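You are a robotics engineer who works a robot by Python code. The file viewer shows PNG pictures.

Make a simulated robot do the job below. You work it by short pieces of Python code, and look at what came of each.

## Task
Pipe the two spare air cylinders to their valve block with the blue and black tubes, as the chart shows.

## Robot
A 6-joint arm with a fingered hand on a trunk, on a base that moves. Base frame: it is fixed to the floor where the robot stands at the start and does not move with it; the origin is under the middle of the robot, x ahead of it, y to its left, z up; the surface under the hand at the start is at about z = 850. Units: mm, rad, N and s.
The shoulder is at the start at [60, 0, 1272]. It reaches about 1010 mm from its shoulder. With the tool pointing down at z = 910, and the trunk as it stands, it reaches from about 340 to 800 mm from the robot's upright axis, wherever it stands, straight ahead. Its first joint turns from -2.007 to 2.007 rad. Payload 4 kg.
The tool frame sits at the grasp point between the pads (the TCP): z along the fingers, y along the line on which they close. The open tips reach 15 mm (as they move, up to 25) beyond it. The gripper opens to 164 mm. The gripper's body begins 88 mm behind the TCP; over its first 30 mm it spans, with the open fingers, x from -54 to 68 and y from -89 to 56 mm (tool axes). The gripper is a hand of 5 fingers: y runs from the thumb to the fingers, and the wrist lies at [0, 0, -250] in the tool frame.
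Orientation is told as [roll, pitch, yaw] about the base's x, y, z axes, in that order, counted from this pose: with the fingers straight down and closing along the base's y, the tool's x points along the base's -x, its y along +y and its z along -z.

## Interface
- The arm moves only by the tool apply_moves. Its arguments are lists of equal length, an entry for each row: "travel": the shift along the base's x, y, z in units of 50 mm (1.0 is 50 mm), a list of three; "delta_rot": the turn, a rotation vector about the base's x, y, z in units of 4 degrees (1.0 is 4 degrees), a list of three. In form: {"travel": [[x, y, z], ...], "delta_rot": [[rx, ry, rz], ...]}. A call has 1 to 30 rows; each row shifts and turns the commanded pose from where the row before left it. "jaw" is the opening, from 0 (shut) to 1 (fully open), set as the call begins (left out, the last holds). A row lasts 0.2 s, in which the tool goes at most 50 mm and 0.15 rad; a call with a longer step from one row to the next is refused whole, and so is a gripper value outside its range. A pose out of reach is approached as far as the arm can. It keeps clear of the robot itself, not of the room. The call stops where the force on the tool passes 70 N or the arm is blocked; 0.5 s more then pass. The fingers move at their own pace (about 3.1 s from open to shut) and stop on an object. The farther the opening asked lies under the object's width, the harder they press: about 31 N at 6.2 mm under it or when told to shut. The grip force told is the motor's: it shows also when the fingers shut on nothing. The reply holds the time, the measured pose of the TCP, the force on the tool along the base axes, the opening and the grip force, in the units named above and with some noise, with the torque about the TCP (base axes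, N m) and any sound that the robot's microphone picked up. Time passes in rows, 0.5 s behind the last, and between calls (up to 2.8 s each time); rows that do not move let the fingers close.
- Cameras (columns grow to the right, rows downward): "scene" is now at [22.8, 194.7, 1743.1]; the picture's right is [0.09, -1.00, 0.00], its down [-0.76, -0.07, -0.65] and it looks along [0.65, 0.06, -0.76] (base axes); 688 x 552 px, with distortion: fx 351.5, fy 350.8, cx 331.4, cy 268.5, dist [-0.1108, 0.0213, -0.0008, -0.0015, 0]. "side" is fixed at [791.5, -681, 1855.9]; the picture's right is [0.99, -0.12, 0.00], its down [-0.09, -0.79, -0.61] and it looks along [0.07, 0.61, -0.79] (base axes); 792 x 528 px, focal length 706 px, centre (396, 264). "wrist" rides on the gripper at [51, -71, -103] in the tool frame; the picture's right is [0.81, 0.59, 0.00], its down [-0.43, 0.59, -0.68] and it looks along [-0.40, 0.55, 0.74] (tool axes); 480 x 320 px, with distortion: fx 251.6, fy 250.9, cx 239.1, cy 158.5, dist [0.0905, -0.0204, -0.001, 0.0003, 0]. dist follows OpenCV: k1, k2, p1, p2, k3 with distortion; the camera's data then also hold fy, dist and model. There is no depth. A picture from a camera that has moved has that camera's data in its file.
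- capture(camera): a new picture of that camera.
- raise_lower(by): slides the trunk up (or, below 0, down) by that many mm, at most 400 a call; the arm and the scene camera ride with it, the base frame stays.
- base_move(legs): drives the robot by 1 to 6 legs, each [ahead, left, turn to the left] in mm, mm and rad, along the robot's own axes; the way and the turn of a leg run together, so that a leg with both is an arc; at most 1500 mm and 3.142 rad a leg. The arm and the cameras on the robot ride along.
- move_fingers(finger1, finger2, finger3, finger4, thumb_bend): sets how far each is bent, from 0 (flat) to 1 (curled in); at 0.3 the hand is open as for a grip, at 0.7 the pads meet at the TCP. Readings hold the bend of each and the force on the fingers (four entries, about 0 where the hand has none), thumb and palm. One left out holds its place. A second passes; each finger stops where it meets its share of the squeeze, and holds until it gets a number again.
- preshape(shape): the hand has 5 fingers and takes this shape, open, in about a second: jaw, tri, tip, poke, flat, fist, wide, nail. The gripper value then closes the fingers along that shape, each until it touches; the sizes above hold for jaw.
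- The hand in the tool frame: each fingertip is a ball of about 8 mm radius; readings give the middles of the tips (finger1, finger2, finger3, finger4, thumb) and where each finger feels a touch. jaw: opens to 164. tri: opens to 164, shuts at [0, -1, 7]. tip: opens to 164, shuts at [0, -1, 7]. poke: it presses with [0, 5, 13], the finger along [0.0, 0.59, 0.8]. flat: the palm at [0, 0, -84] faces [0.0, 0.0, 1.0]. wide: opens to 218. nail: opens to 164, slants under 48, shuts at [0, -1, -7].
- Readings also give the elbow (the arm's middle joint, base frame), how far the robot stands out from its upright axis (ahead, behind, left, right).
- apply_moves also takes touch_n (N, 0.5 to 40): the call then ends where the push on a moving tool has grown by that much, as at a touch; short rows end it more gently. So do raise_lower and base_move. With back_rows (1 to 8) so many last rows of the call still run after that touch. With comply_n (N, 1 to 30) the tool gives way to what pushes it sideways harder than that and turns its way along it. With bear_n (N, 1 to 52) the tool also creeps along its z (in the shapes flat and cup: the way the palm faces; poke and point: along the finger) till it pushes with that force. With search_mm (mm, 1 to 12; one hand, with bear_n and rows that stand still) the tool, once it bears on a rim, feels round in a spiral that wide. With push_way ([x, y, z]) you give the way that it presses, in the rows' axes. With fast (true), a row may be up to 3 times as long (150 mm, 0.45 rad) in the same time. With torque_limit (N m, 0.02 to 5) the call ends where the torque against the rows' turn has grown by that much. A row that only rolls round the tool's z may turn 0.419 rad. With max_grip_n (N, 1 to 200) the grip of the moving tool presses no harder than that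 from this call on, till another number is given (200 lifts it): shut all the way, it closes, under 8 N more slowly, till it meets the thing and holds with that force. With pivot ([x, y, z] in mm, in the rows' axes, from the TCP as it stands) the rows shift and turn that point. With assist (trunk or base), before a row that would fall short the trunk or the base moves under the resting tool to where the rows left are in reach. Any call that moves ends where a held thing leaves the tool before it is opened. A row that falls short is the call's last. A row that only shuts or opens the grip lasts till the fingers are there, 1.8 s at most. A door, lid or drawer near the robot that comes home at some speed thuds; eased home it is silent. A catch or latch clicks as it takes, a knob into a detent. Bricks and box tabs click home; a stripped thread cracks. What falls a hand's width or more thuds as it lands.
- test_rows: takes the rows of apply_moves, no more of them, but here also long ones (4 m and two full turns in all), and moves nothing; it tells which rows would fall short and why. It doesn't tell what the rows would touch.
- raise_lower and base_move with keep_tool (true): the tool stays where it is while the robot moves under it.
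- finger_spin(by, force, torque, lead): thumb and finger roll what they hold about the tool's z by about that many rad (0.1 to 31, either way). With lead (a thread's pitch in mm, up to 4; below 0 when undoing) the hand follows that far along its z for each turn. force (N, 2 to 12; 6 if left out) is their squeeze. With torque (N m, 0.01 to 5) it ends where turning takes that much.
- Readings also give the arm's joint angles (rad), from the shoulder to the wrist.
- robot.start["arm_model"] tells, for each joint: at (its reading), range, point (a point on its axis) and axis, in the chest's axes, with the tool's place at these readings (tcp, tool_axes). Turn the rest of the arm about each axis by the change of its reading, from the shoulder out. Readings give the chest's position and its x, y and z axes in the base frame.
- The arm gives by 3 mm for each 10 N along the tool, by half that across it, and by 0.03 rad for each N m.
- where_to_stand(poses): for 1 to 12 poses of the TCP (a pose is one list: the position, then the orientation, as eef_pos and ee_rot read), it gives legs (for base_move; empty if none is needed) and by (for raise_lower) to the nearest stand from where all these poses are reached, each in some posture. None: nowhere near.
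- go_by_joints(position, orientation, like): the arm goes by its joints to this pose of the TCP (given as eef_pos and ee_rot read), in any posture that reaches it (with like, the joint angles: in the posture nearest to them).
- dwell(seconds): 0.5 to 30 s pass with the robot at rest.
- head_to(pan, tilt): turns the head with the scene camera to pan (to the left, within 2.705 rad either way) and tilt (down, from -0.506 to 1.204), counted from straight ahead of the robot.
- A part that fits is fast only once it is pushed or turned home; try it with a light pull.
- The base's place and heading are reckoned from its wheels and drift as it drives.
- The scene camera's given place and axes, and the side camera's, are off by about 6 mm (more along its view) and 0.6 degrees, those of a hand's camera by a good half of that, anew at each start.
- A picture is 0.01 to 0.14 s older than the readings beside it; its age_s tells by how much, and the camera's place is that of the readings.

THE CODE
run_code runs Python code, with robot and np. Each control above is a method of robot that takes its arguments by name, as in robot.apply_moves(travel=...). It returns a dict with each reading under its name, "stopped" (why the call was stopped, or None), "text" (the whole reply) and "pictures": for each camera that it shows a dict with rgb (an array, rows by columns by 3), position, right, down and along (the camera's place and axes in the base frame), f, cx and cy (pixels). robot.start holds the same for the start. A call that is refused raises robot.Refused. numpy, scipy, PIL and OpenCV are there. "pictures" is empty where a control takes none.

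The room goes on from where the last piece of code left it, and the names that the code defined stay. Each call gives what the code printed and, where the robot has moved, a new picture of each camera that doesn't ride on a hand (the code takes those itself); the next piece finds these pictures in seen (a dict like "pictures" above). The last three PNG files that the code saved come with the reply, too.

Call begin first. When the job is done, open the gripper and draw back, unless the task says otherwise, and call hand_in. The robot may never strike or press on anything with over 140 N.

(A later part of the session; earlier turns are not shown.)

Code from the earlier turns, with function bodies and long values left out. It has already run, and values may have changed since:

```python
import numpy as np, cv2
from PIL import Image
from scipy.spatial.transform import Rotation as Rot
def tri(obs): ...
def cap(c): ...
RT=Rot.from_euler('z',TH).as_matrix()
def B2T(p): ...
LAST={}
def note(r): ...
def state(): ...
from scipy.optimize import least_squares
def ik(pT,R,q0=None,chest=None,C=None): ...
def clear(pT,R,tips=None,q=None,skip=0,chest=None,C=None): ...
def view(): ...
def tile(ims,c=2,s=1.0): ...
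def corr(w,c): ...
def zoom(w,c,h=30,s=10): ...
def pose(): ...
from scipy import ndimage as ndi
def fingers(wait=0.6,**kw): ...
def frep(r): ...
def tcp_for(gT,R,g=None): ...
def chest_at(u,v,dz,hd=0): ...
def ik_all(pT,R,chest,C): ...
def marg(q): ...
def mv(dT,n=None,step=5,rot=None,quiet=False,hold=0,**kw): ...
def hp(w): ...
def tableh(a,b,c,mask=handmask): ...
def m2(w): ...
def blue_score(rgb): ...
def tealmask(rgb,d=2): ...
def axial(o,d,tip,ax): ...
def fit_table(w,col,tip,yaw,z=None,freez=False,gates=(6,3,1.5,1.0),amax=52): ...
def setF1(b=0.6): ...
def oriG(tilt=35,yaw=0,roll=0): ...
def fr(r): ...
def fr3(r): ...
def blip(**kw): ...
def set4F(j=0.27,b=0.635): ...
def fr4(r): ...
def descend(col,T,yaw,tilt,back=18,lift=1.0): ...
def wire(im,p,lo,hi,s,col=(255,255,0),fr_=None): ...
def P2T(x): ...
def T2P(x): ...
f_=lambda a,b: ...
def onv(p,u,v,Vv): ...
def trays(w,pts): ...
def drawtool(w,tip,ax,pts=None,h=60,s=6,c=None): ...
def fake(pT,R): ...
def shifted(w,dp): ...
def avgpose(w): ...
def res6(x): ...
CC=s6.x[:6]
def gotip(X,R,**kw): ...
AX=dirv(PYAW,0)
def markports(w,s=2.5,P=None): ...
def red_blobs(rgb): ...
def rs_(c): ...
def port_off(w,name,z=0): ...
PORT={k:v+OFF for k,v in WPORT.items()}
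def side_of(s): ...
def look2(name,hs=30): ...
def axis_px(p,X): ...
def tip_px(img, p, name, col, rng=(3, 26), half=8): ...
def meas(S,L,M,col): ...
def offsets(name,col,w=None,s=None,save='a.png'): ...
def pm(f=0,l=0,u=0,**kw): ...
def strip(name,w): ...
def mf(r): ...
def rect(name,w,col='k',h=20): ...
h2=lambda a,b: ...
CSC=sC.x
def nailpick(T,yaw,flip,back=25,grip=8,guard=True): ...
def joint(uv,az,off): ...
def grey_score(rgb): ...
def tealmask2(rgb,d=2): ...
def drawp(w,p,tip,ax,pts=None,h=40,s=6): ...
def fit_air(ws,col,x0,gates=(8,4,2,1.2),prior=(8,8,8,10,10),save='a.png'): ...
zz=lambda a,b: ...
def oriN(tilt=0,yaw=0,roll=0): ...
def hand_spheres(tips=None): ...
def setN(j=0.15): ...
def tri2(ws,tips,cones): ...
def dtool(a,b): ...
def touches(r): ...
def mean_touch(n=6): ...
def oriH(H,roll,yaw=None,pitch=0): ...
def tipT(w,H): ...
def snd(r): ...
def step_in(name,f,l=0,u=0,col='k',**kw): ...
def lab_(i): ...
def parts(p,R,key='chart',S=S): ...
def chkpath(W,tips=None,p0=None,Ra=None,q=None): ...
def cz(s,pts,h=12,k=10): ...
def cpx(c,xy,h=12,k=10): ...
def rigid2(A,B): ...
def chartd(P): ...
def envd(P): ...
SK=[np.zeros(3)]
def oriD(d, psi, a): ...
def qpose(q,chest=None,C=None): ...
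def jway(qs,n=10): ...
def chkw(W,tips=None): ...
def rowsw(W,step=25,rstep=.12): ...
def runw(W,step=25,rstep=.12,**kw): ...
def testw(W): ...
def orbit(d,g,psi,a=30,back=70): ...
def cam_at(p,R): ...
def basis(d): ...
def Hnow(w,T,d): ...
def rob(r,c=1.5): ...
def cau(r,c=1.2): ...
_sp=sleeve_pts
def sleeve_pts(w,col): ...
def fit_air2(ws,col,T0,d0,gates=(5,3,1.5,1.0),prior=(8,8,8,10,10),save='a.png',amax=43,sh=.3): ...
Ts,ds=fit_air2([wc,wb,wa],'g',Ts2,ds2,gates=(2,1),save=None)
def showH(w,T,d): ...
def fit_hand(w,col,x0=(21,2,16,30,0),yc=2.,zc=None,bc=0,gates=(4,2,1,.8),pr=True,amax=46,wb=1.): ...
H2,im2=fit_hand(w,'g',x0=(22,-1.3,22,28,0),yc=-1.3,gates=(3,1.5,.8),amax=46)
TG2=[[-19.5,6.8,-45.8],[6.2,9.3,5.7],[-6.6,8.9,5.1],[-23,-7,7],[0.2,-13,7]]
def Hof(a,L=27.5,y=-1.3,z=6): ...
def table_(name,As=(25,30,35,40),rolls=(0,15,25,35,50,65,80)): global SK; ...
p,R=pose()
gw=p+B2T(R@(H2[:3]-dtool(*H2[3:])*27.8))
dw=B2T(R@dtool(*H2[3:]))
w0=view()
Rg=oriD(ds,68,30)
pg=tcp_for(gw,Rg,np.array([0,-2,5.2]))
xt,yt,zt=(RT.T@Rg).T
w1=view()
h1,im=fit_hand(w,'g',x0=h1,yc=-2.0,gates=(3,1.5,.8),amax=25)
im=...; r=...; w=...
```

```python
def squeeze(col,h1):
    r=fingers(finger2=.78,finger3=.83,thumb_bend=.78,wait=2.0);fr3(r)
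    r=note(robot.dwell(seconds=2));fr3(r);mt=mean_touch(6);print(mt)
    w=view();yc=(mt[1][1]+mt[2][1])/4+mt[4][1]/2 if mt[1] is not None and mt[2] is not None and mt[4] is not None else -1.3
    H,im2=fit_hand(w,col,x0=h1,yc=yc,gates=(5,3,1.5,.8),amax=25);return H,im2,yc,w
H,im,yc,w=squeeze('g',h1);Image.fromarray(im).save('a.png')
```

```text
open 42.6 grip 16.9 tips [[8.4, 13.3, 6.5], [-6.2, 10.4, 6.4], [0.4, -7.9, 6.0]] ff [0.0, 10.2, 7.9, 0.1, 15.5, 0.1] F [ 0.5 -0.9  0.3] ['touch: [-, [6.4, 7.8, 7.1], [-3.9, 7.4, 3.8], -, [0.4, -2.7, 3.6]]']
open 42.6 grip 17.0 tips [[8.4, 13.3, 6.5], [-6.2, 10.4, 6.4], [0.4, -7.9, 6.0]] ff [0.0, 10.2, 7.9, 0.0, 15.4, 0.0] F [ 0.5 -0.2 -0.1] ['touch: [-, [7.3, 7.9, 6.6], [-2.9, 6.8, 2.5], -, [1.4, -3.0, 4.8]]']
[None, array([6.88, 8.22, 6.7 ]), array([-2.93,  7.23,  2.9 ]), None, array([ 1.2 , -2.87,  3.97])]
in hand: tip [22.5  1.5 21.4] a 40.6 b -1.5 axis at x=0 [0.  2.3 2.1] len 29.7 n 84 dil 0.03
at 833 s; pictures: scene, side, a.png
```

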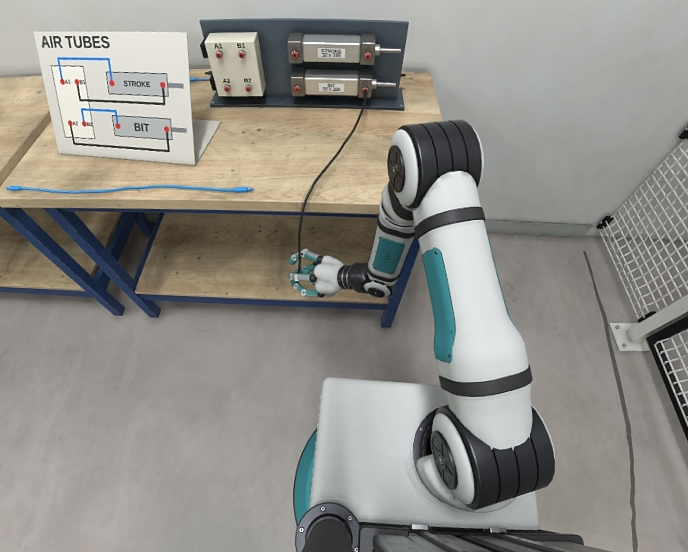

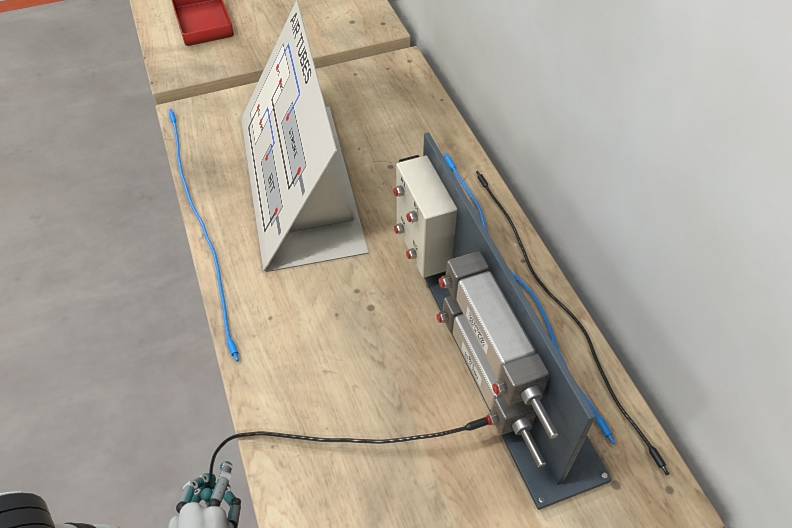

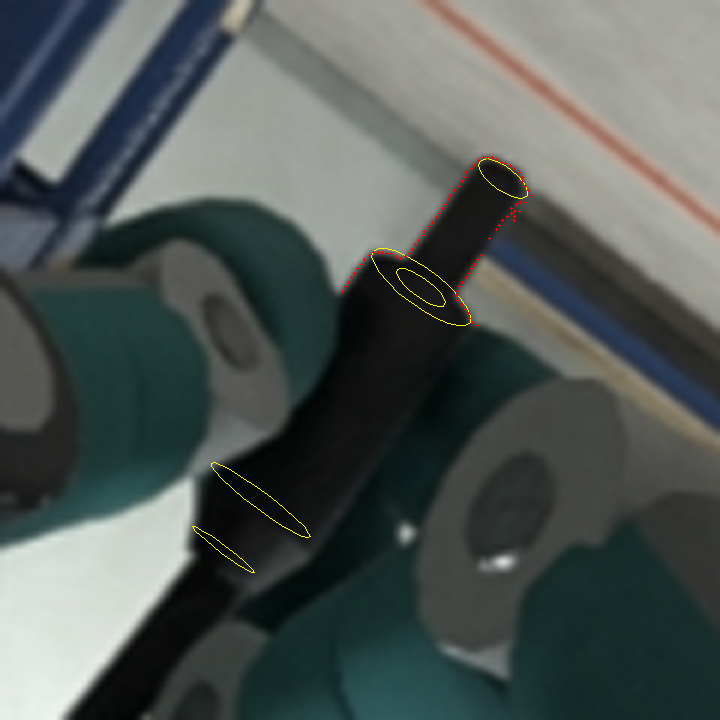

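```python
ims=[]
for wb_,b0,a0 in((.15,0,40),(.15,-6,33)):
    h_,im=fit_hand(w,'g',x0=(24,0,19,a0,b0),yc=yc,bc=b0,wb=wb_,gates=(3,1.5,.8),amax=45);ims.append(im)
Image.fromarray(np.hstack(ims)).save('a.png')
r=fingers(finger4=.6,wait=.5);frep(r)
TGn=r['fingertips'];SK=[PORT['A2']]
for (bu,bv,dz) in((126,-609,-280),(126,-609,-400),(126,-450,-300),(100,-300,-300),(100,-300,-400),(100,-100,-300),(100,-100,-400)):
    ch,C=chest_at(bu,bv,dz)
    for roll in(28,60,75):
        R=oriH(H,roll);p=tcp_for(PORT['A2'],R,H[:3])
        qs=[q for q in ik_all(p,R,ch,C) if marg(q)>0.03 and q[5]>0]
        if qs: print(bu,bv,dz,roll,[(q.round(2).tolist(),{k:v for k,v in clear(p,R,TGn,q,chest=ch,C=C).items() if v<40}) for q in qs])
```

```text
in hand: tip [23.2 -0.4 18.5] a 38.1 b -4.8 axis at x=0 [0.  2.1 0.4] len 29.5 n 130 dil 0.19
in hand: tip [23.2 -0.6 18.3] a 37.7 b -5.1 axis at x=0 [0.  2.1 0.3] len 29.5 n 130 dil 0.19
bend [1.0, 0.67, 0.69, 0.6, 0.69] tips [[-19.5, 6.8, -45.8], [8.4, 13.3, 6.5], [-6.2, 10.4, 6.4], [-27.1, -9.2, 5.9], [0.4, -7.9, 6.0]] ff [0.1, 10.0, 7.7, 0.0, 15.1, 0.0] grip 16.5 open 42.8
126 -609 -280 28 [([-0.74, 0.88, 0.0, 1.02, -0.36, 0.46, 2.74], {'panel': 26, 'fit': 21, 'chart': 19})]
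126 -609 -280 60 [([-0.65, 0.81, 0.0, 1.33, 2.31, 0.22, 0.4], {'panel': 26, 'fit': 20})]
126 -609 -280 75 [([-0.62, 0.85, 0.0, 1.39, 2.59, 0.51, 0.28], {'table': 35, 'panel': 26, 'fit': 24})]
126 -609 -400 28 [([-0.74, 0.83, 0.0, 0.81, -0.24, 0.71, 2.6], {'panel': 26, 'fit': 21, 'chart': 19})]
126 -609 -400 60 [([-0.65, 0.67, 0.0, 1.24, 1.18, 0.18, 1.56], {'panel': 26, 'fit': 20})]
126 -609 -400 75 [([-0.62, 0.68, 0.0, 1.34, 2.29, 0.34, 0.61], {'table': 35, 'panel': 26, 'fit': 24})]
126 -450 -300 28 [([-0.54, 0.56, 0.0, 1.5, -0.05, 0.26, 2.32], {'panel': 26, 'fit': 21, 'chart': 19})]
126 -450 -300 60 [([-0.42, 0.57, 0.0, 1.68, 2.12, 0.44, 0.47], {'panel': 26, 'fit': 20})]
126 -450 -300 75 [([-0.38, 0.63, 0.0, 1.71, 2.33, 0.7, 0.4], {'table': 35, 'panel': 26, 'fit': 24})]
100 -300 -300 28 [([-0.28, 0.47, 0.0, 1.65, 0.68, 0.28, 1.44], {'panel': 26, 'fit': 21, 'chart': 19})]
100 -300 -300 60 [([-0.14, 0.53, 0.0, 1.74, 1.84, 0.64, 0.59], {'panel': 26, 'fit': 20})]
100 -300 -300 75 [([-0.11, 0.61, 0.0, 1.76, 2.04, 0.87, 0.54], {'table': 35, 'panel': 26, 'fit': 24})]
100 -300 -400 28 [([-0.28, 0.37, 0.0, 1.52, 0.39, 0.47, 1.74], {'panel': 26, 'fit': 21, 'chart': 19})]
100 -300 -400 60 [([-0.14, 0.4, 0.0, 1.67, 1.56, 0.62, 0.94], {'panel': 26, 'fit': 20})]
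100 -300 -400 75 [([-0.11, 0.45, 0.0, 1.72, 1.87, 0.8, 0.79], {'table': 35, 'panel': 26, 'fit': 24})]
100 -100 -300 28 [([0.08, 0.41, 0.0, 1.73, 1.03, 0.51, 0.85], {'panel': 26, 'fit': 21, 'chart': 19})]
100 -100 -300 60 [([0.22, 0.55, 0.0, 1.71, 1.56, 0.92, 0.65], {'panel': 26, 'fit': 20})]
100 -100 -300 75 [([0.26, 0.64, 0.0, 1.7, 1.72, 1.11, 0.66], {'table': 35, 'panel': 26, 'fit': 24})]
100 -100 -400 28 [([0.08, 0.31, 0.0, 1.6, 0.76, 0.64, 1.17], {'panel': 26, 'fit': 21, 'chart': 19})]
100 -100 -400 60 [([0.22, 0.42, 0.0, 1.64, 1.4, 0.94, 0.91], {'panel': 26, 'fit': 20})]
100 -100 -400 75 [([0.26, 0.49, 0.0, 1.66, 1.62, 1.09, 0.88], {'table': 35, 'panel': 26, 'fit': 24})]
at 835 s; pictures: scene, side, a.png
```

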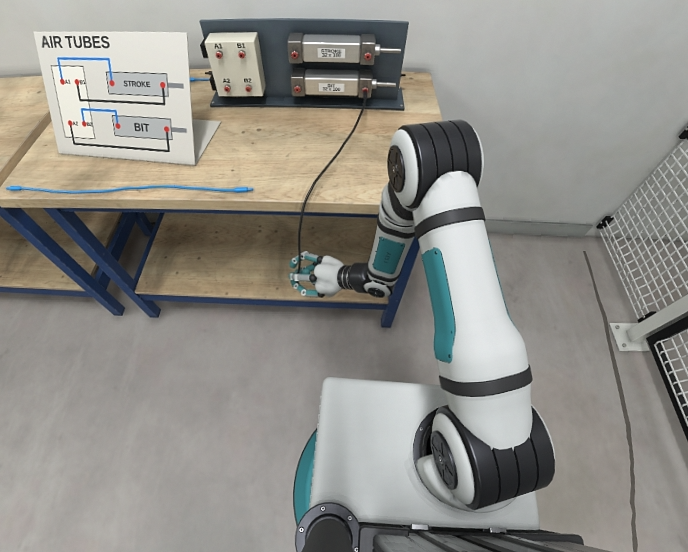

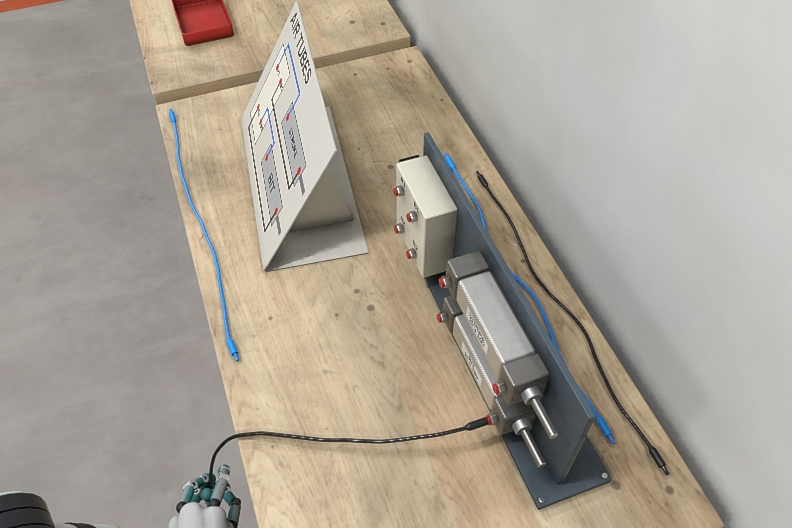

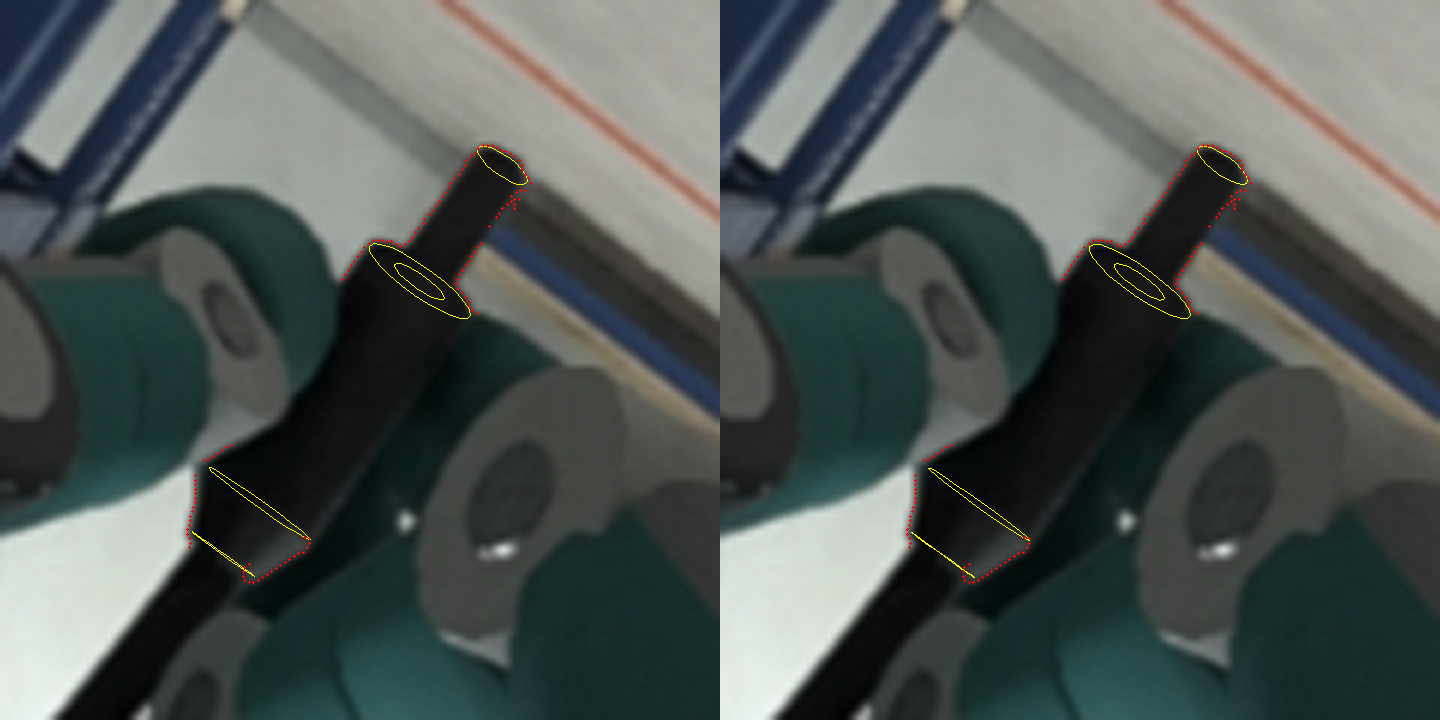

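```python
H=np.array([23.0,.2,19.5,38.8,-3.5]);p,R=pose()
W=[(np.array([445,-270,740.]),R),(np.array([435,-215,900.]),R)]
if chkw(W):
    r=runw(W,step=15,touch_n=4);fr3(r);w=view();Image.fromarray(markports(w,2)).save('a.png')
```

```text
way {'table': 64, 'panel': 431, 'fit': 418, 'chart': 272, 'wall': 680} ikerr 0.0 margin 0.24 min|q5| 0.72 qend [-0.51  0.23  0.    2.31  1.96  0.72  2.42]
at [ 436.4 -215.4  900.2] F [-0.2 -0.7  0.1] err [ 1.4 -0.4  0.2] rot 0.15deg q [-0.5   0.22  0.    2.31  1.96  0.72  2.42] 
open 42.5 grip 15.6 tips [[8.4, 13.3, 6.5], [-6.2, 10.4, 6.4], [-0.3, -6.3, 6.1]] ff [0.0, 10.8, 7.1, 0.0, 15.1, 0.0] F [-0.2 -0.7  0.1] ['touch: [-, [6.3, 8.5, 6.9], [-2.8, 6.9, 2.6], -, [1.6, -2.7, 3.6]]']
at 847 s; pictures: scene, side, a.png
```

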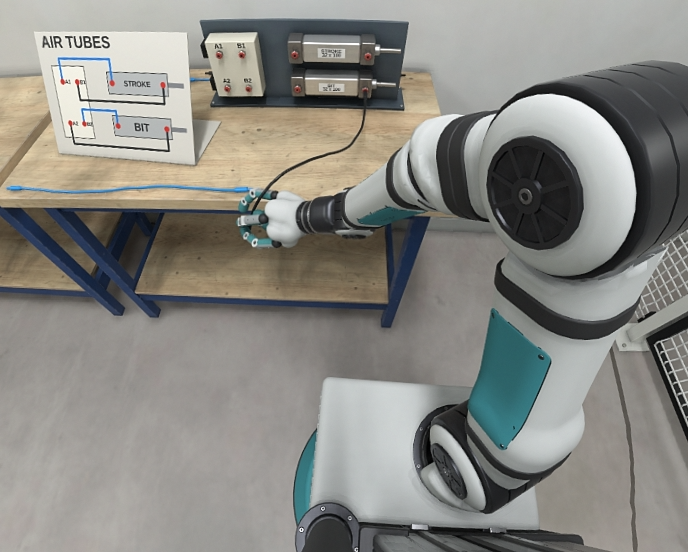

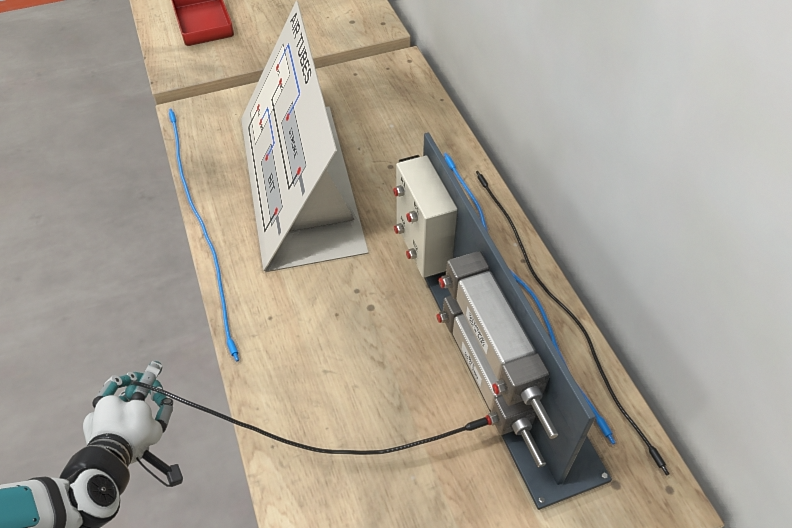

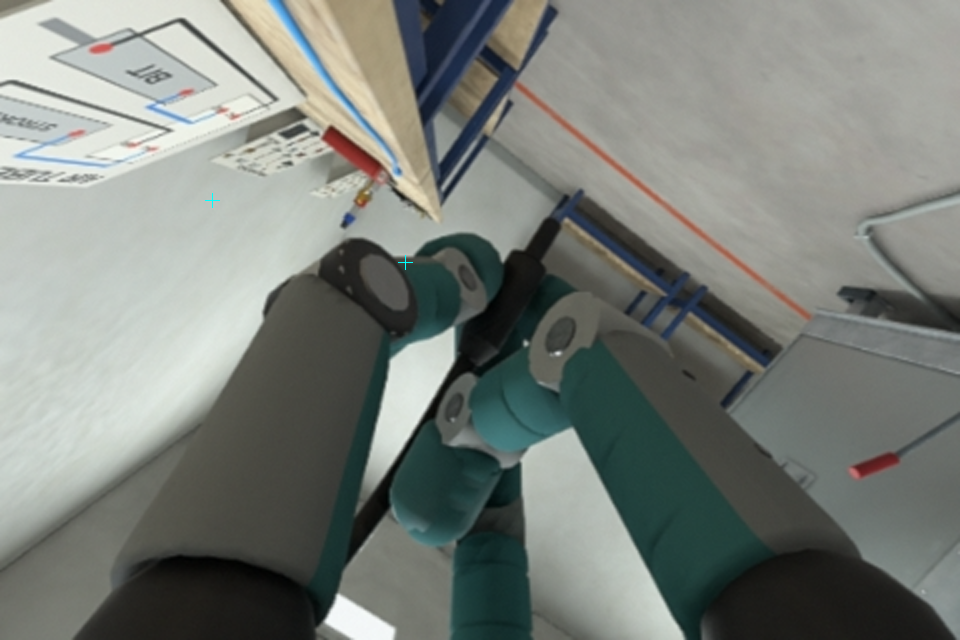

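```python
p,R=pose()
spin=lambda R,a:R@Rot.from_euler('z',a,degrees=True).as_matrix()
for a in(90,-90): print(a,B2T(spin(R,a)[:,0]).round(2))
sg=90 if B2T(spin(R,90)[:,0])[0]<0 else -90
W=[(np.array([440,-200,930.]),spin(R,sg*.5)),(np.array([450,-200,950.]),spin(R,sg)),(np.array([460,-200,960.]),oriH(H,20,yaw=110)),(np.array([500,-190,970.]),oriH(H,0,yaw=80))]
ok=chkw(W)
if ok:
    ims=[]
    for w_ in W:
        r=runw([w_],step=15,rstep=.1);ims.append(cap('side')['rgb'][200:528,60:520])
    fr3(r);tile(ims,2,1.4).save('a.png')
```

```text
90 [-0.91  0.37  0.17]
-90 [ 0.91 -0.37 -0.17]
way {'table': 89, 'panel': 292, 'fit': 289, 'chart': 233, 'wall': 556} ikerr 0.0 margin -3.58 min|q5| 0.65 qend [-0.56  0.26  0.    1.81  0.75  0.7   6.58]
at 847 s; pictures: none, as the robot has not moved
```

```python
def qfor(pT,wr,q0=None):
    q0=np.array(LAST['joint angles'] if q0 is None else q0,float)
    def mk(x): return np.array([x[0],x[1],0,x[2],*wr])
    s=least_squares(lambda x:qpose(mk(x))[0]-pT,q0[[0,1,3]]);return mk(s.x)
qa=qfor([500,-330,1050],(1.5,.55,2.8));qb=qfor([560,-400,1150],(1.0,.5,2.8),qa)
for q in(qa,qb): print(q.round(2),B2T(qpose(q)[1][:,2]).round(2))
W=jway([LAST['joint angles'],qa,qb])
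if chkw(W):
    r=runw(W,step=15,touch_n=4);fr3(r);w=view();Image.fromarray(markports(w,2)).save('a.png')
```

```text
[-0.3  -0.16  0.    2.28  1.5   0.55  2.8 ] [ 0.52  0.71 -0.48]
[-0.2  -0.22  0.    2.07  1.    0.5   2.8 ] [ 0.68  0.55 -0.49]
way {'table': 87, 'panel': 352, 'fit': 347, 'chart': 279, 'wall': 607} ikerr 0.0 margin 0.09 min|q5| 0.50 qend [-0.2  -0.22  0.    2.07  1.    0.5   2.8 ]
at [ 482.2 -290.7 1005.4] F [-0.1 -0.9 -0.1] err [ -77.8  109.3 -144.6] rot 36.25deg q [-0.37 -0.06  0.    2.3   1.62  0.59  2.7 ] STOP stopped in row 11: the held thing left the tool; the commanded pose is now the measured one
open 39.3 grip 0.0 tips [[6.8, 7.5, 4.9], [-4.9, 7.1, 5.2], [0.2, -2.0, 3.2]] ff [0.0, 0.1, 0.0, 0.0, 0.1, 0.0] F [-0.1 -0.9 -0.1] []
at 854 s; pictures: scene, side, a.png
```

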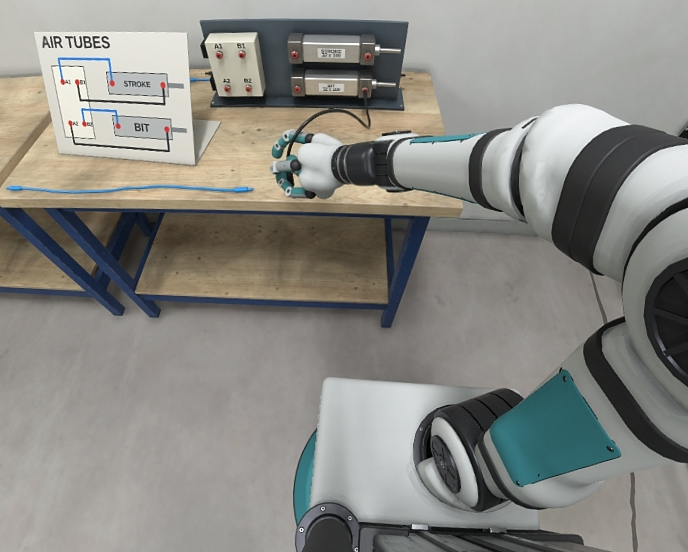

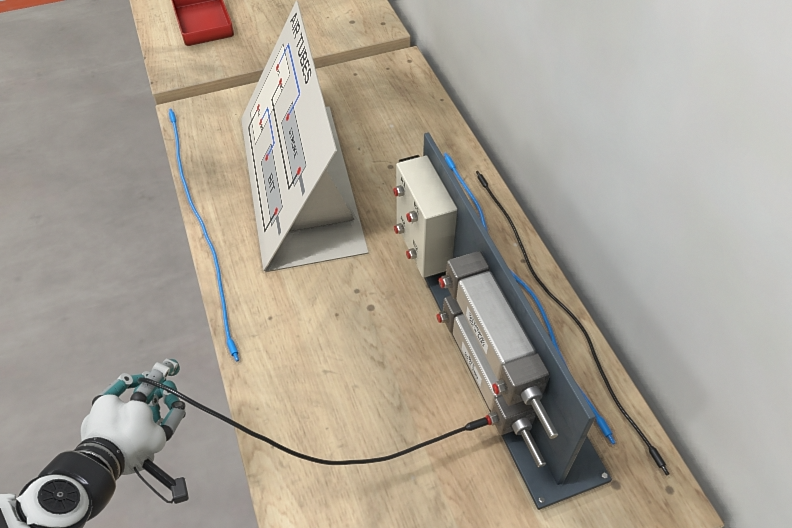

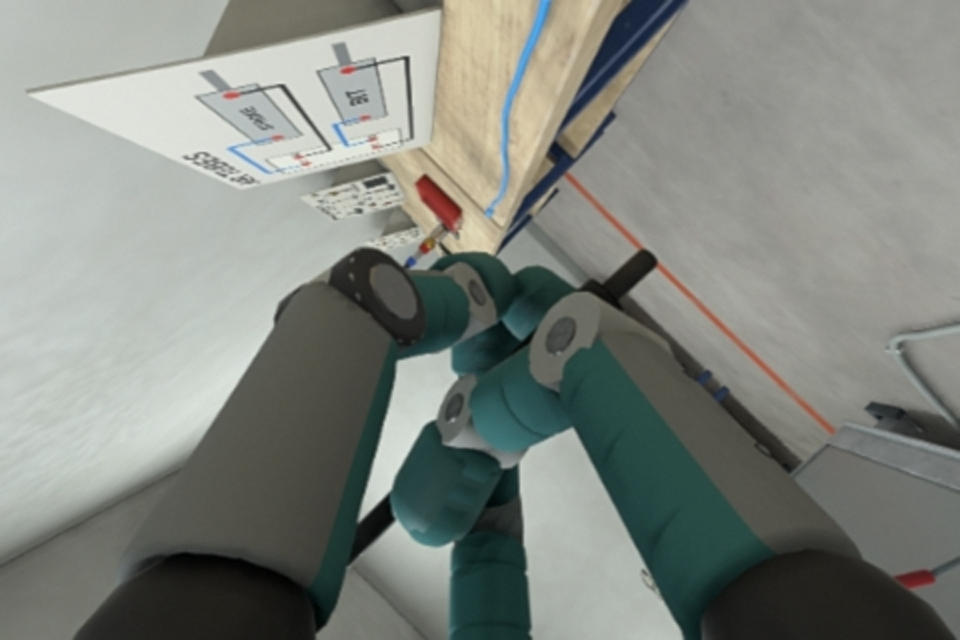

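```python
W=[(np.array([440,-225,900.]),Rg),(np.array([445,-270,740.]),Rg),(pg+[0,0,25],Rg)]
if chkw(W):
    r=runw(W,step=15,touch_n=4);w1=view()
    r=fingers(finger2=.55,finger3=.55,thumb_bend=.55,finger4=.5,wait=2)
    w2=view();r=mv(-zt*70+[0,0,-20],step=5,touch_n=3);r=note(robot.dwell(seconds=2));w3=view()
    tile([w1,w2,w3],3).save('a.png')
```

```text
way {'table': 64, 'panel': 407, 'fit': 394, 'chart': 275, 'wall': 673} ikerr 0.0 margin 0.25 min|q5| 0.62 qend [-0.29  0.92  0.    2.1   2.09  1.01  1.89]
at [ 477.5 -287.9  662. ] F [ 0.1 -0.5 -0.2] err [-0.4 -0.7  0.6] rot 0.18deg q [-0.29  0.91  0.    2.11  2.09  1.01  1.89] 
at [ 459.9 -346.2  676.4] F [-1.1 -0.1 -0.2] q [-0.15  0.85  0.    2.21  1.96  1.04  1.85]
at 880 s; pictures: scene, side, a.png
```

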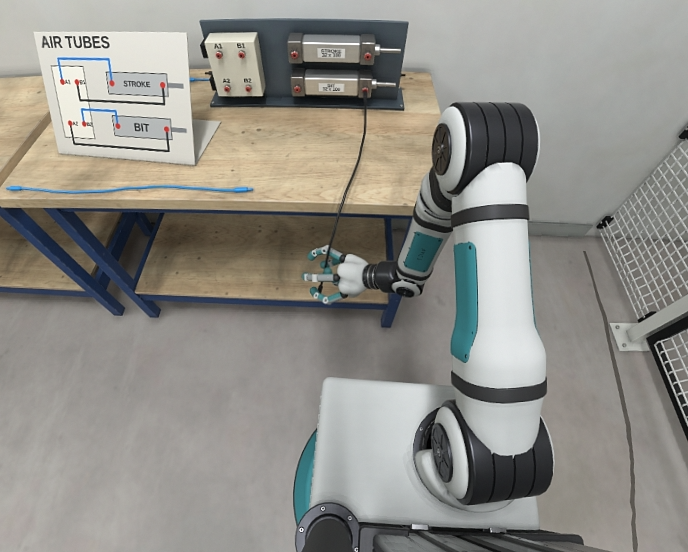

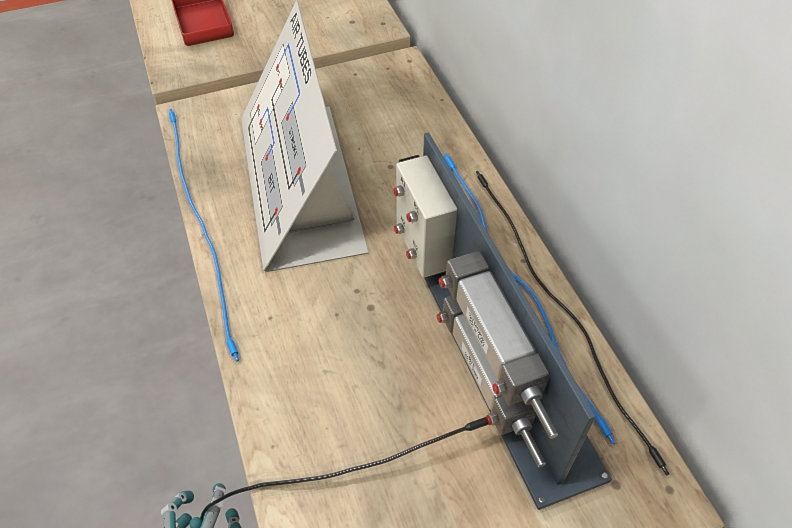

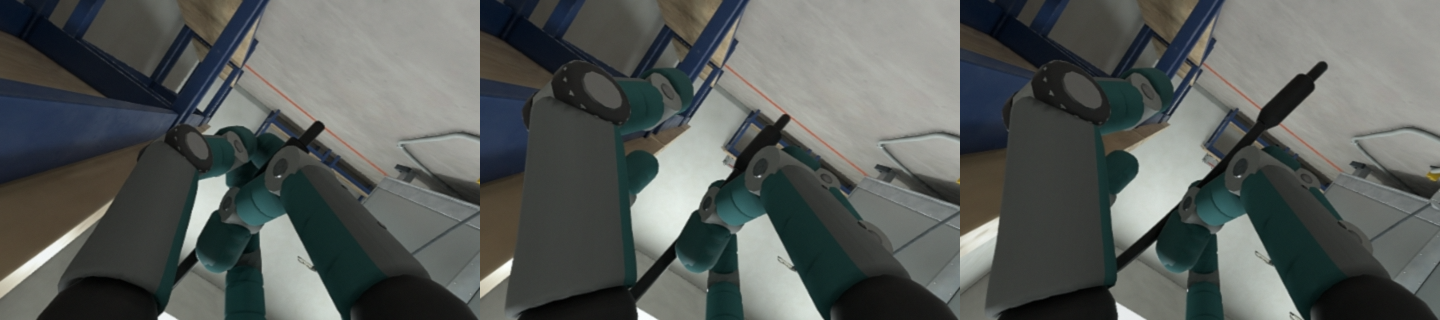

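```python
p,R=pose();W=[(p+[-30,-100,0],R)]
if chkw(W):
    testw(W);r=runw(W,step=8,touch_n=3);r=note(robot.dwell(seconds=2));w3=view();Image.fromarray(markports(w3,2)).save('a.png')
```

```text
way {'table': 87, 'panel': 446, 'fit': 446, 'chart': 394, 'wall': 679} ikerr 0.0 margin 0.27 min|q5| 1.05 qend [0.14 0.84 0.   2.29 1.71 1.07 1.78]
every row is in reach
fingertips at the last pose, as now bent (base frame): [[504.0, -383.0, 714.0], [475.0, -352.0, 657.0], [486.0, -331.0, 696.0], [536.0, -329.0, 708.0], [548.0, -355.0, 665.0]]
at [ 429.8 -448.1  674.6] F [0.  0.7 0.6] err [-0.  -2.  -1.8] rot 0.10deg q [0.14 0.84 0.   2.29 1.71 1.07 1.78]
at 887 s; pictures: scene, side, a.png
```

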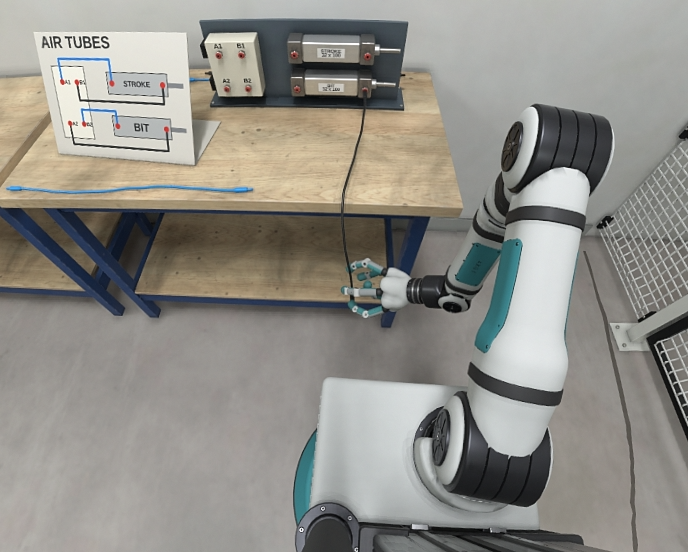

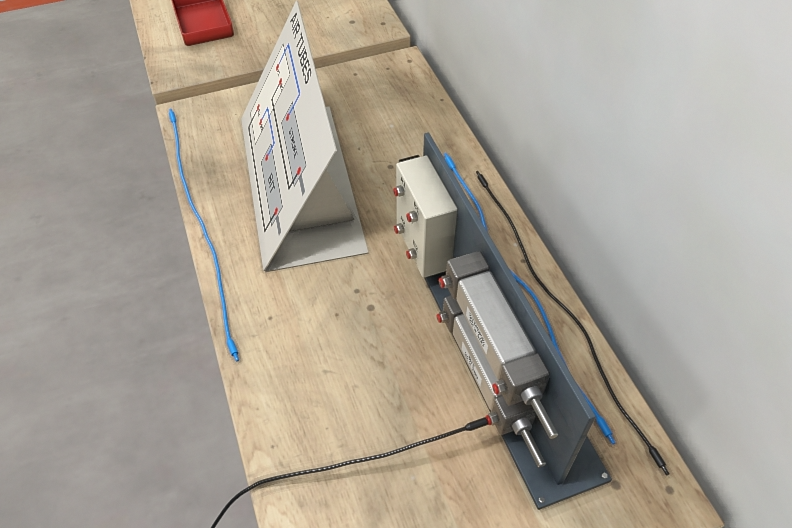

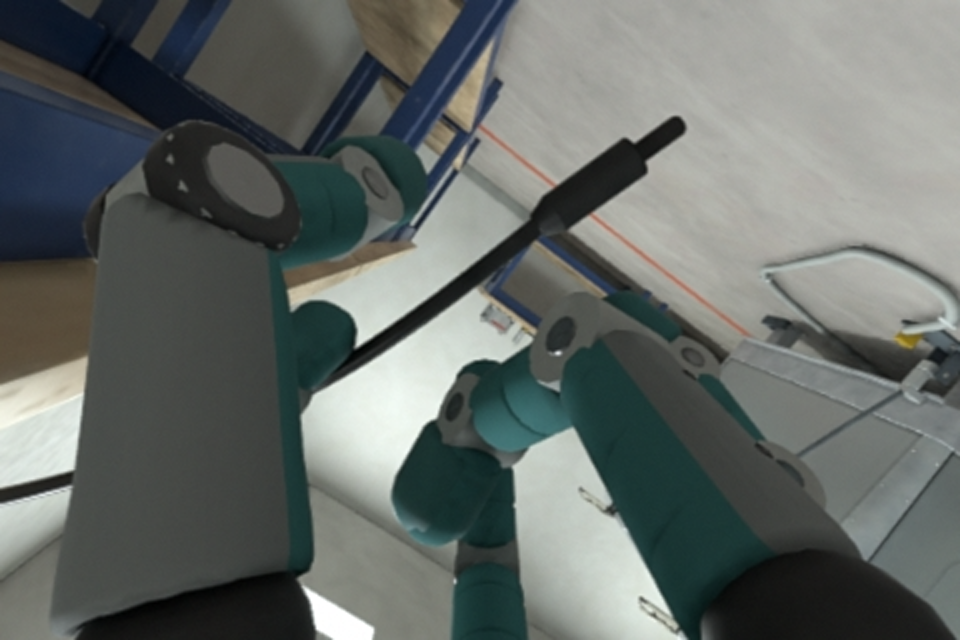

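```python
r=fingers(finger4=.25,wait=2.5);w2=view()
p,R=pose();W=[(p+[0,-70,15],R)]
if chkw(W):
    testw(W);r=runw(W,step=8,touch_n=3);r=note(robot.dwell(seconds=2));w3=view();tile([w2,w3],2,1.5).save('a.png')
```

```text
way {'table': 78, 'panel': 443, 'fit': 438, 'chart': 456, 'wall': 695} ikerr 0.0 margin 0.28 min|q5| 1.07 qend [0.34 0.8  0.   2.27 1.48 1.08 1.85]
every row is in reach
fingertips at the last pose, as now bent (base frame): [[518.0, -451.0, 729.0], [489.0, -421.0, 672.0], [499.0, -399.0, 711.0], [573.0, -383.0, 761.0], [562.0, -423.0, 680.0]]
at [ 431.  -516.2  690.4] F [-0.3  0.2  0. ] err [1.2 1.8 0.8] rot 0.05deg q [0.34 0.8  0.   2.27 1.48 1.08 1.85]
at 898 s; pictures: scene, side, a.png
```

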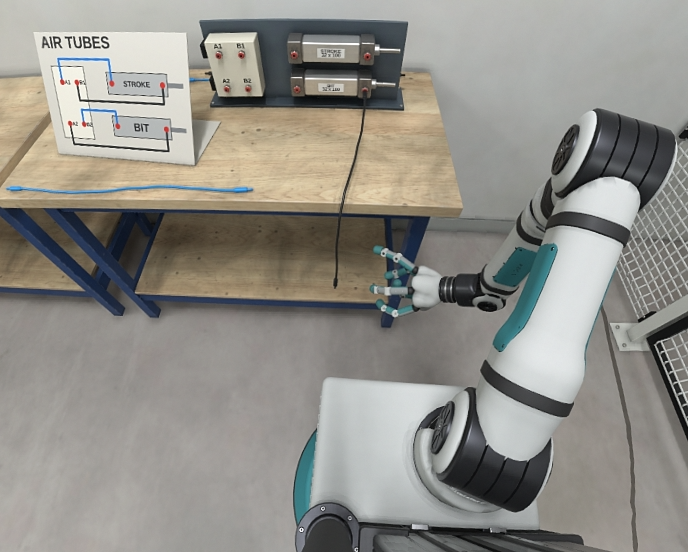

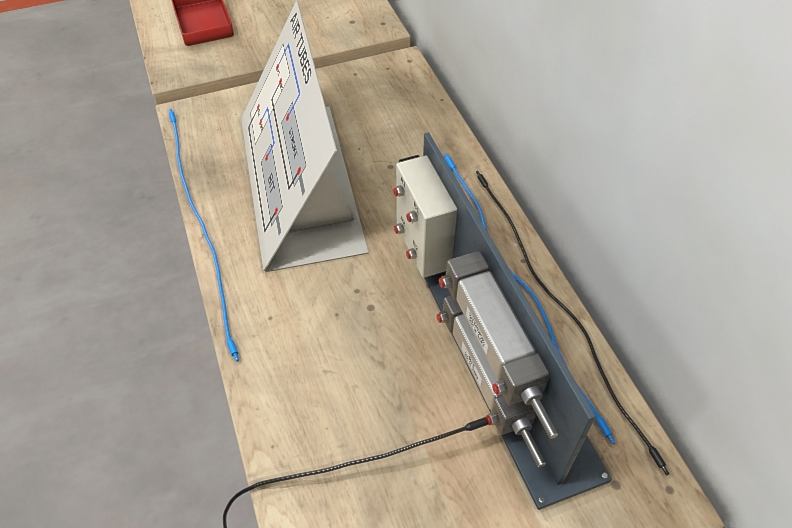

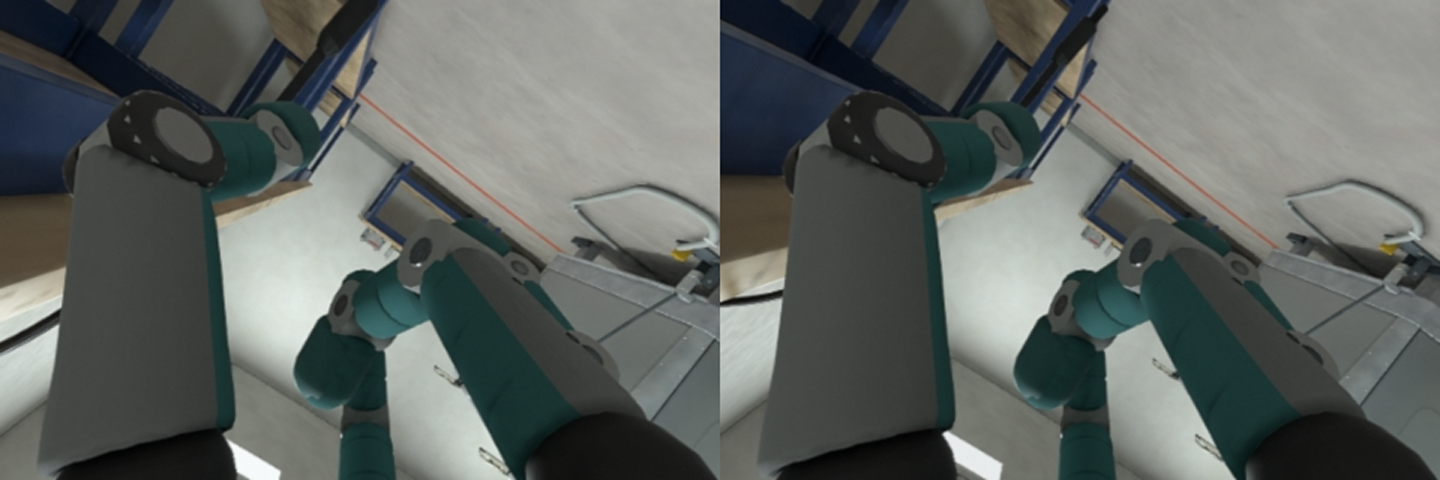

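```python
r=fingers(finger2=.65,finger3=.65,thumb_bend=.64,finger4=.56,wait=2)
sc0=cap('scene');pc=corr(sc0,CSC)
X,e=tri([(pc,335.5,288),(corr(w3,CC),256.5,6)]);Ts=B2T(X);print(Ts,e);ds=np.array([-.13,0.02,-.99])
for psi in(-40,-30,-20,-10):
    R=oriD(ds,psi,28);p=tcp_for(Ts-ds*27,R,np.array([0,-2,6.]))
    print(psi,[[q.round(2).tolist() for q in ik_all(p-B2T(R[:,2])*b,R,np.array(LAST['chest position']),np.array(LAST['chest axes']).T) if q[5]>0] for b in(0,70)])
```

```text
[ 477.24 -392.06  580.9 ] [1.57, 1.57]
-40 [[[-0.9, 1.05, 0.0, 1.84, -1.33, 1.01, 1.19]], [[-1.03, 0.96, 0.0, 1.87, -1.18, 1.06, 1.14]]]
-30 [[[-0.9, 1.01, 0.0, 1.96, -1.57, 0.95, 1.31]], [[-1.03, 0.9, 0.0, 2.03, -1.41, 0.98, 1.26]]]
-20 [[[-0.88, 0.98, 0.0, 2.08, -1.84, 0.93, 1.45]], [[-1.02, 0.86, 0.0, 2.18, -1.68, 0.94, 1.41]]]
-10 [[[-0.83, 0.97, 0.0, 2.18, -2.14, 0.95, 1.57]], [[-0.98, 0.83, 0.0, 2.32, -1.99, 0.95, 1.57]]]
at 901 s; pictures: scene, side
```

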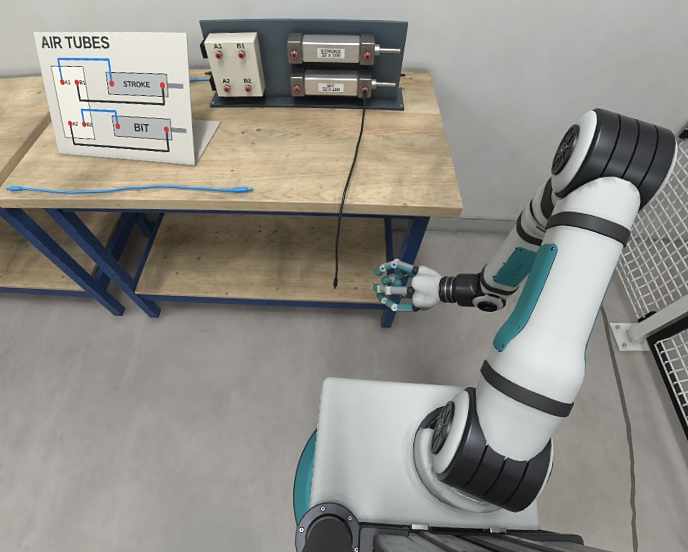

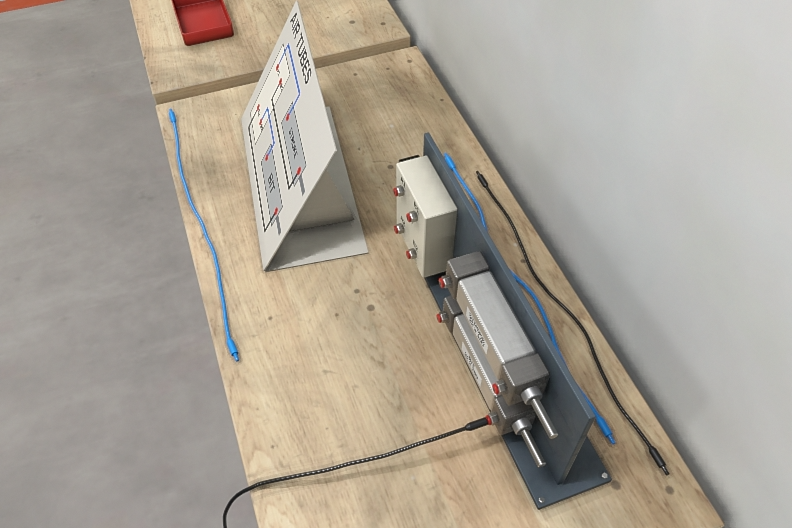

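```python
psi=-25;Rg=oriD(ds,psi,28);NG3=np.array([0,-2.2,6.]);pg=tcp_for(Ts-ds*27,Rg,NG3);xt,yt,zt=(RT.T@Rg).T;pre=pg-zt*75
p,R=pose();qa=ik([430,-500,900],R)[0];qm=qfor([470,-380,960],(0,.9,2.0),qa);qh=ik([400,-340,880],Rg,[-1,.3,0,2.2,-1.5,.9,1.4])[0];print(qa,qm,qh)
W=[(np.array([430,-500,900.]),R)]+jway([qa,qm,qh])+[(pre,Rg)]
if chkw(W):
    testw(W);r=runw(W,step=25);r=note(robot.dwell(seconds=1));wa=view();Image.fromarray(markports(wa,2,{'t':Ts,'j':Ts-ds*43})).save('a.png')
```

```text
[0.29 0.14 0.   2.42 1.28 1.16 2.41] [-0.5   0.04  0.    1.98  0.    0.9   2.  ] [-1.12  0.26  0.    2.23 -1.16  1.1   0.78]
way {'table': 77, 'panel': 378, 'fit': 364, 'chart': 366, 'wall': 652} ikerr 0.0 margin 0.15 min|q5| 0.90 qend [-1.04  0.87  0.    2.12 -1.52  0.95  1.33]
every row is in reach
fingertips at the last pose, as now bent (base frame): [[461.0, -256.0, 696.0], [487.0, -256.0, 640.0], [500.0, -259.0, 658.0], [507.0, -287.0, 678.0], [485.0, -292.0, 650.0]]
at [ 420.8 -362.2  652.3] F [0.  0.1 0.1] err [-1.7 -1.1 -2. ] rot 0.25deg q [-1.04  0.86  0.    2.13 -1.53  0.96  1.35]
at 918 s; pictures: scene, side, a.png
```

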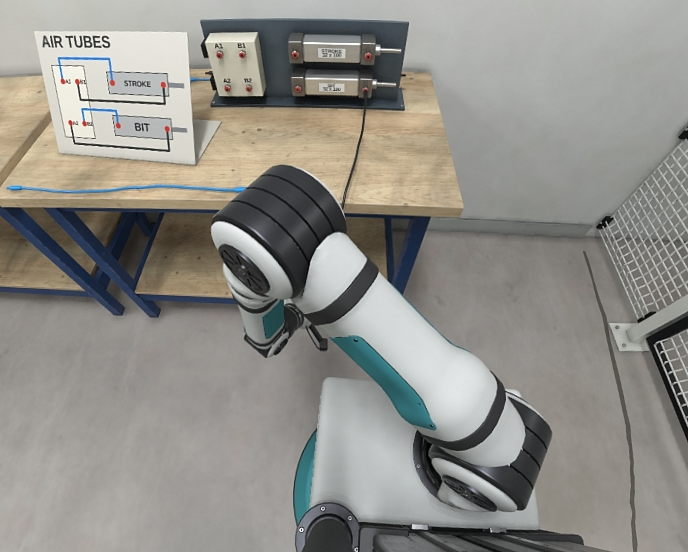

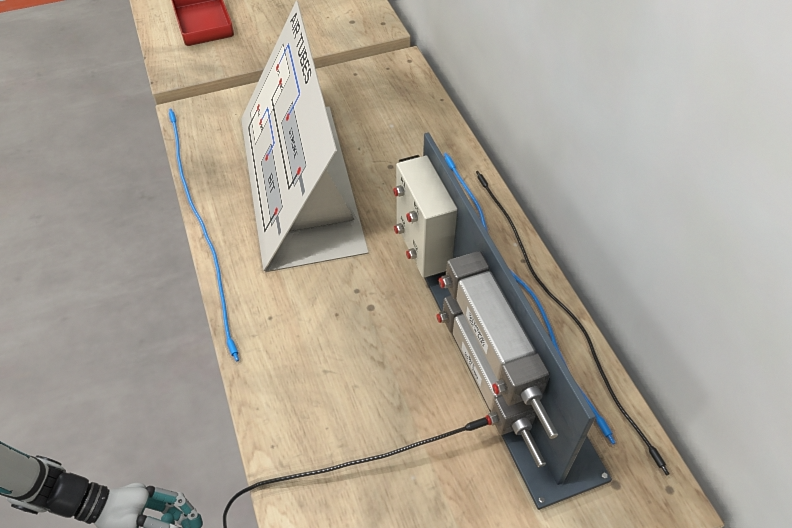

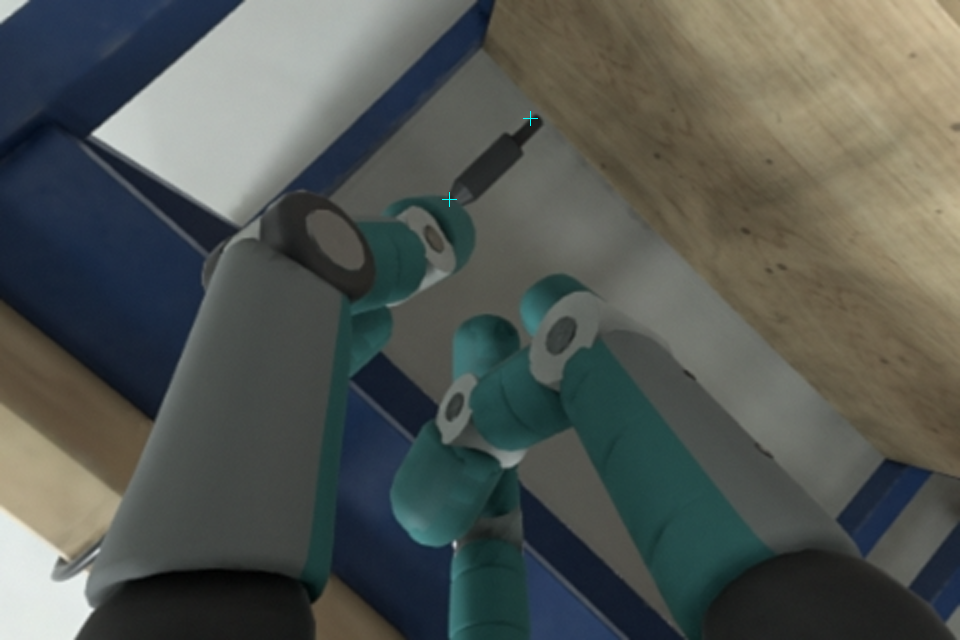

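```python
def sleeve_pts(w,col):
    pts=_sp(w,col)
    if col=='g':
        a=w['rgb'].astype(float);core=(a.max(2)<58)&(a[...,2]<a[...,0]+9);core=ndi.binary_dilation(ndi.binary_opening(core),iterations=2)
        bad=ndi.binary_dilation(ndi.binary_opening(a[...,2]>a[...,0]+16),iterations=1)
        ij=np.clip(pts.round().astype(int),0,[479,319]);pts=pts[core[ij[:,1],ij[:,0]]&~bad[ij[:,1],ij[:,0]]]
    return pts
r=runw([(pg-zt*55-yt*50-xt*22,Rg)],step=15);r=state();wb=view()
r=runw([(pg-zt*45-xt*8,Rg)],step=15);r=state();wc=view()
X,e=tri([(corr(wa,CC),*h2(537,120)),(corr(w3,CC),256,7)]);print(B2T(X),e)
Ts,ds=fit_air2([wa,wb,wc],'g',B2T(X),ds,gates=(5,3,1.5,1),save='b.png',prior=(3,3,3,8,8))
```

```text
at [ 429.  -416.4  661.3] F [ 0.1 -0.6  0.5] err [ 1.2  2.  -1.3] rot 0.10deg q [-0.95  0.81  0.    2.26 -1.68  0.95  1.44] 
at [ 447.7 -374.7  646.6] F [ 0.9  1.  -0.3] err [-1.  -0.9  3.1] rot 0.22deg q [-0.97  0.89  0.    2.11 -1.6   0.95  1.35] 
[ 478.13 -389.56  580.4 ] [1.3, 1.3]
air: tip [ 479.2 -390.4  578.9] dir [-0.14  0.04 -0.99] n [65, 66, 75] shift [ 0.2 -0.6  0.7 -0.1  0.7  0.2 -0.2 -0.1 -0.9 -0.1]
at 923 s; pictures: scene, side, b.png
```

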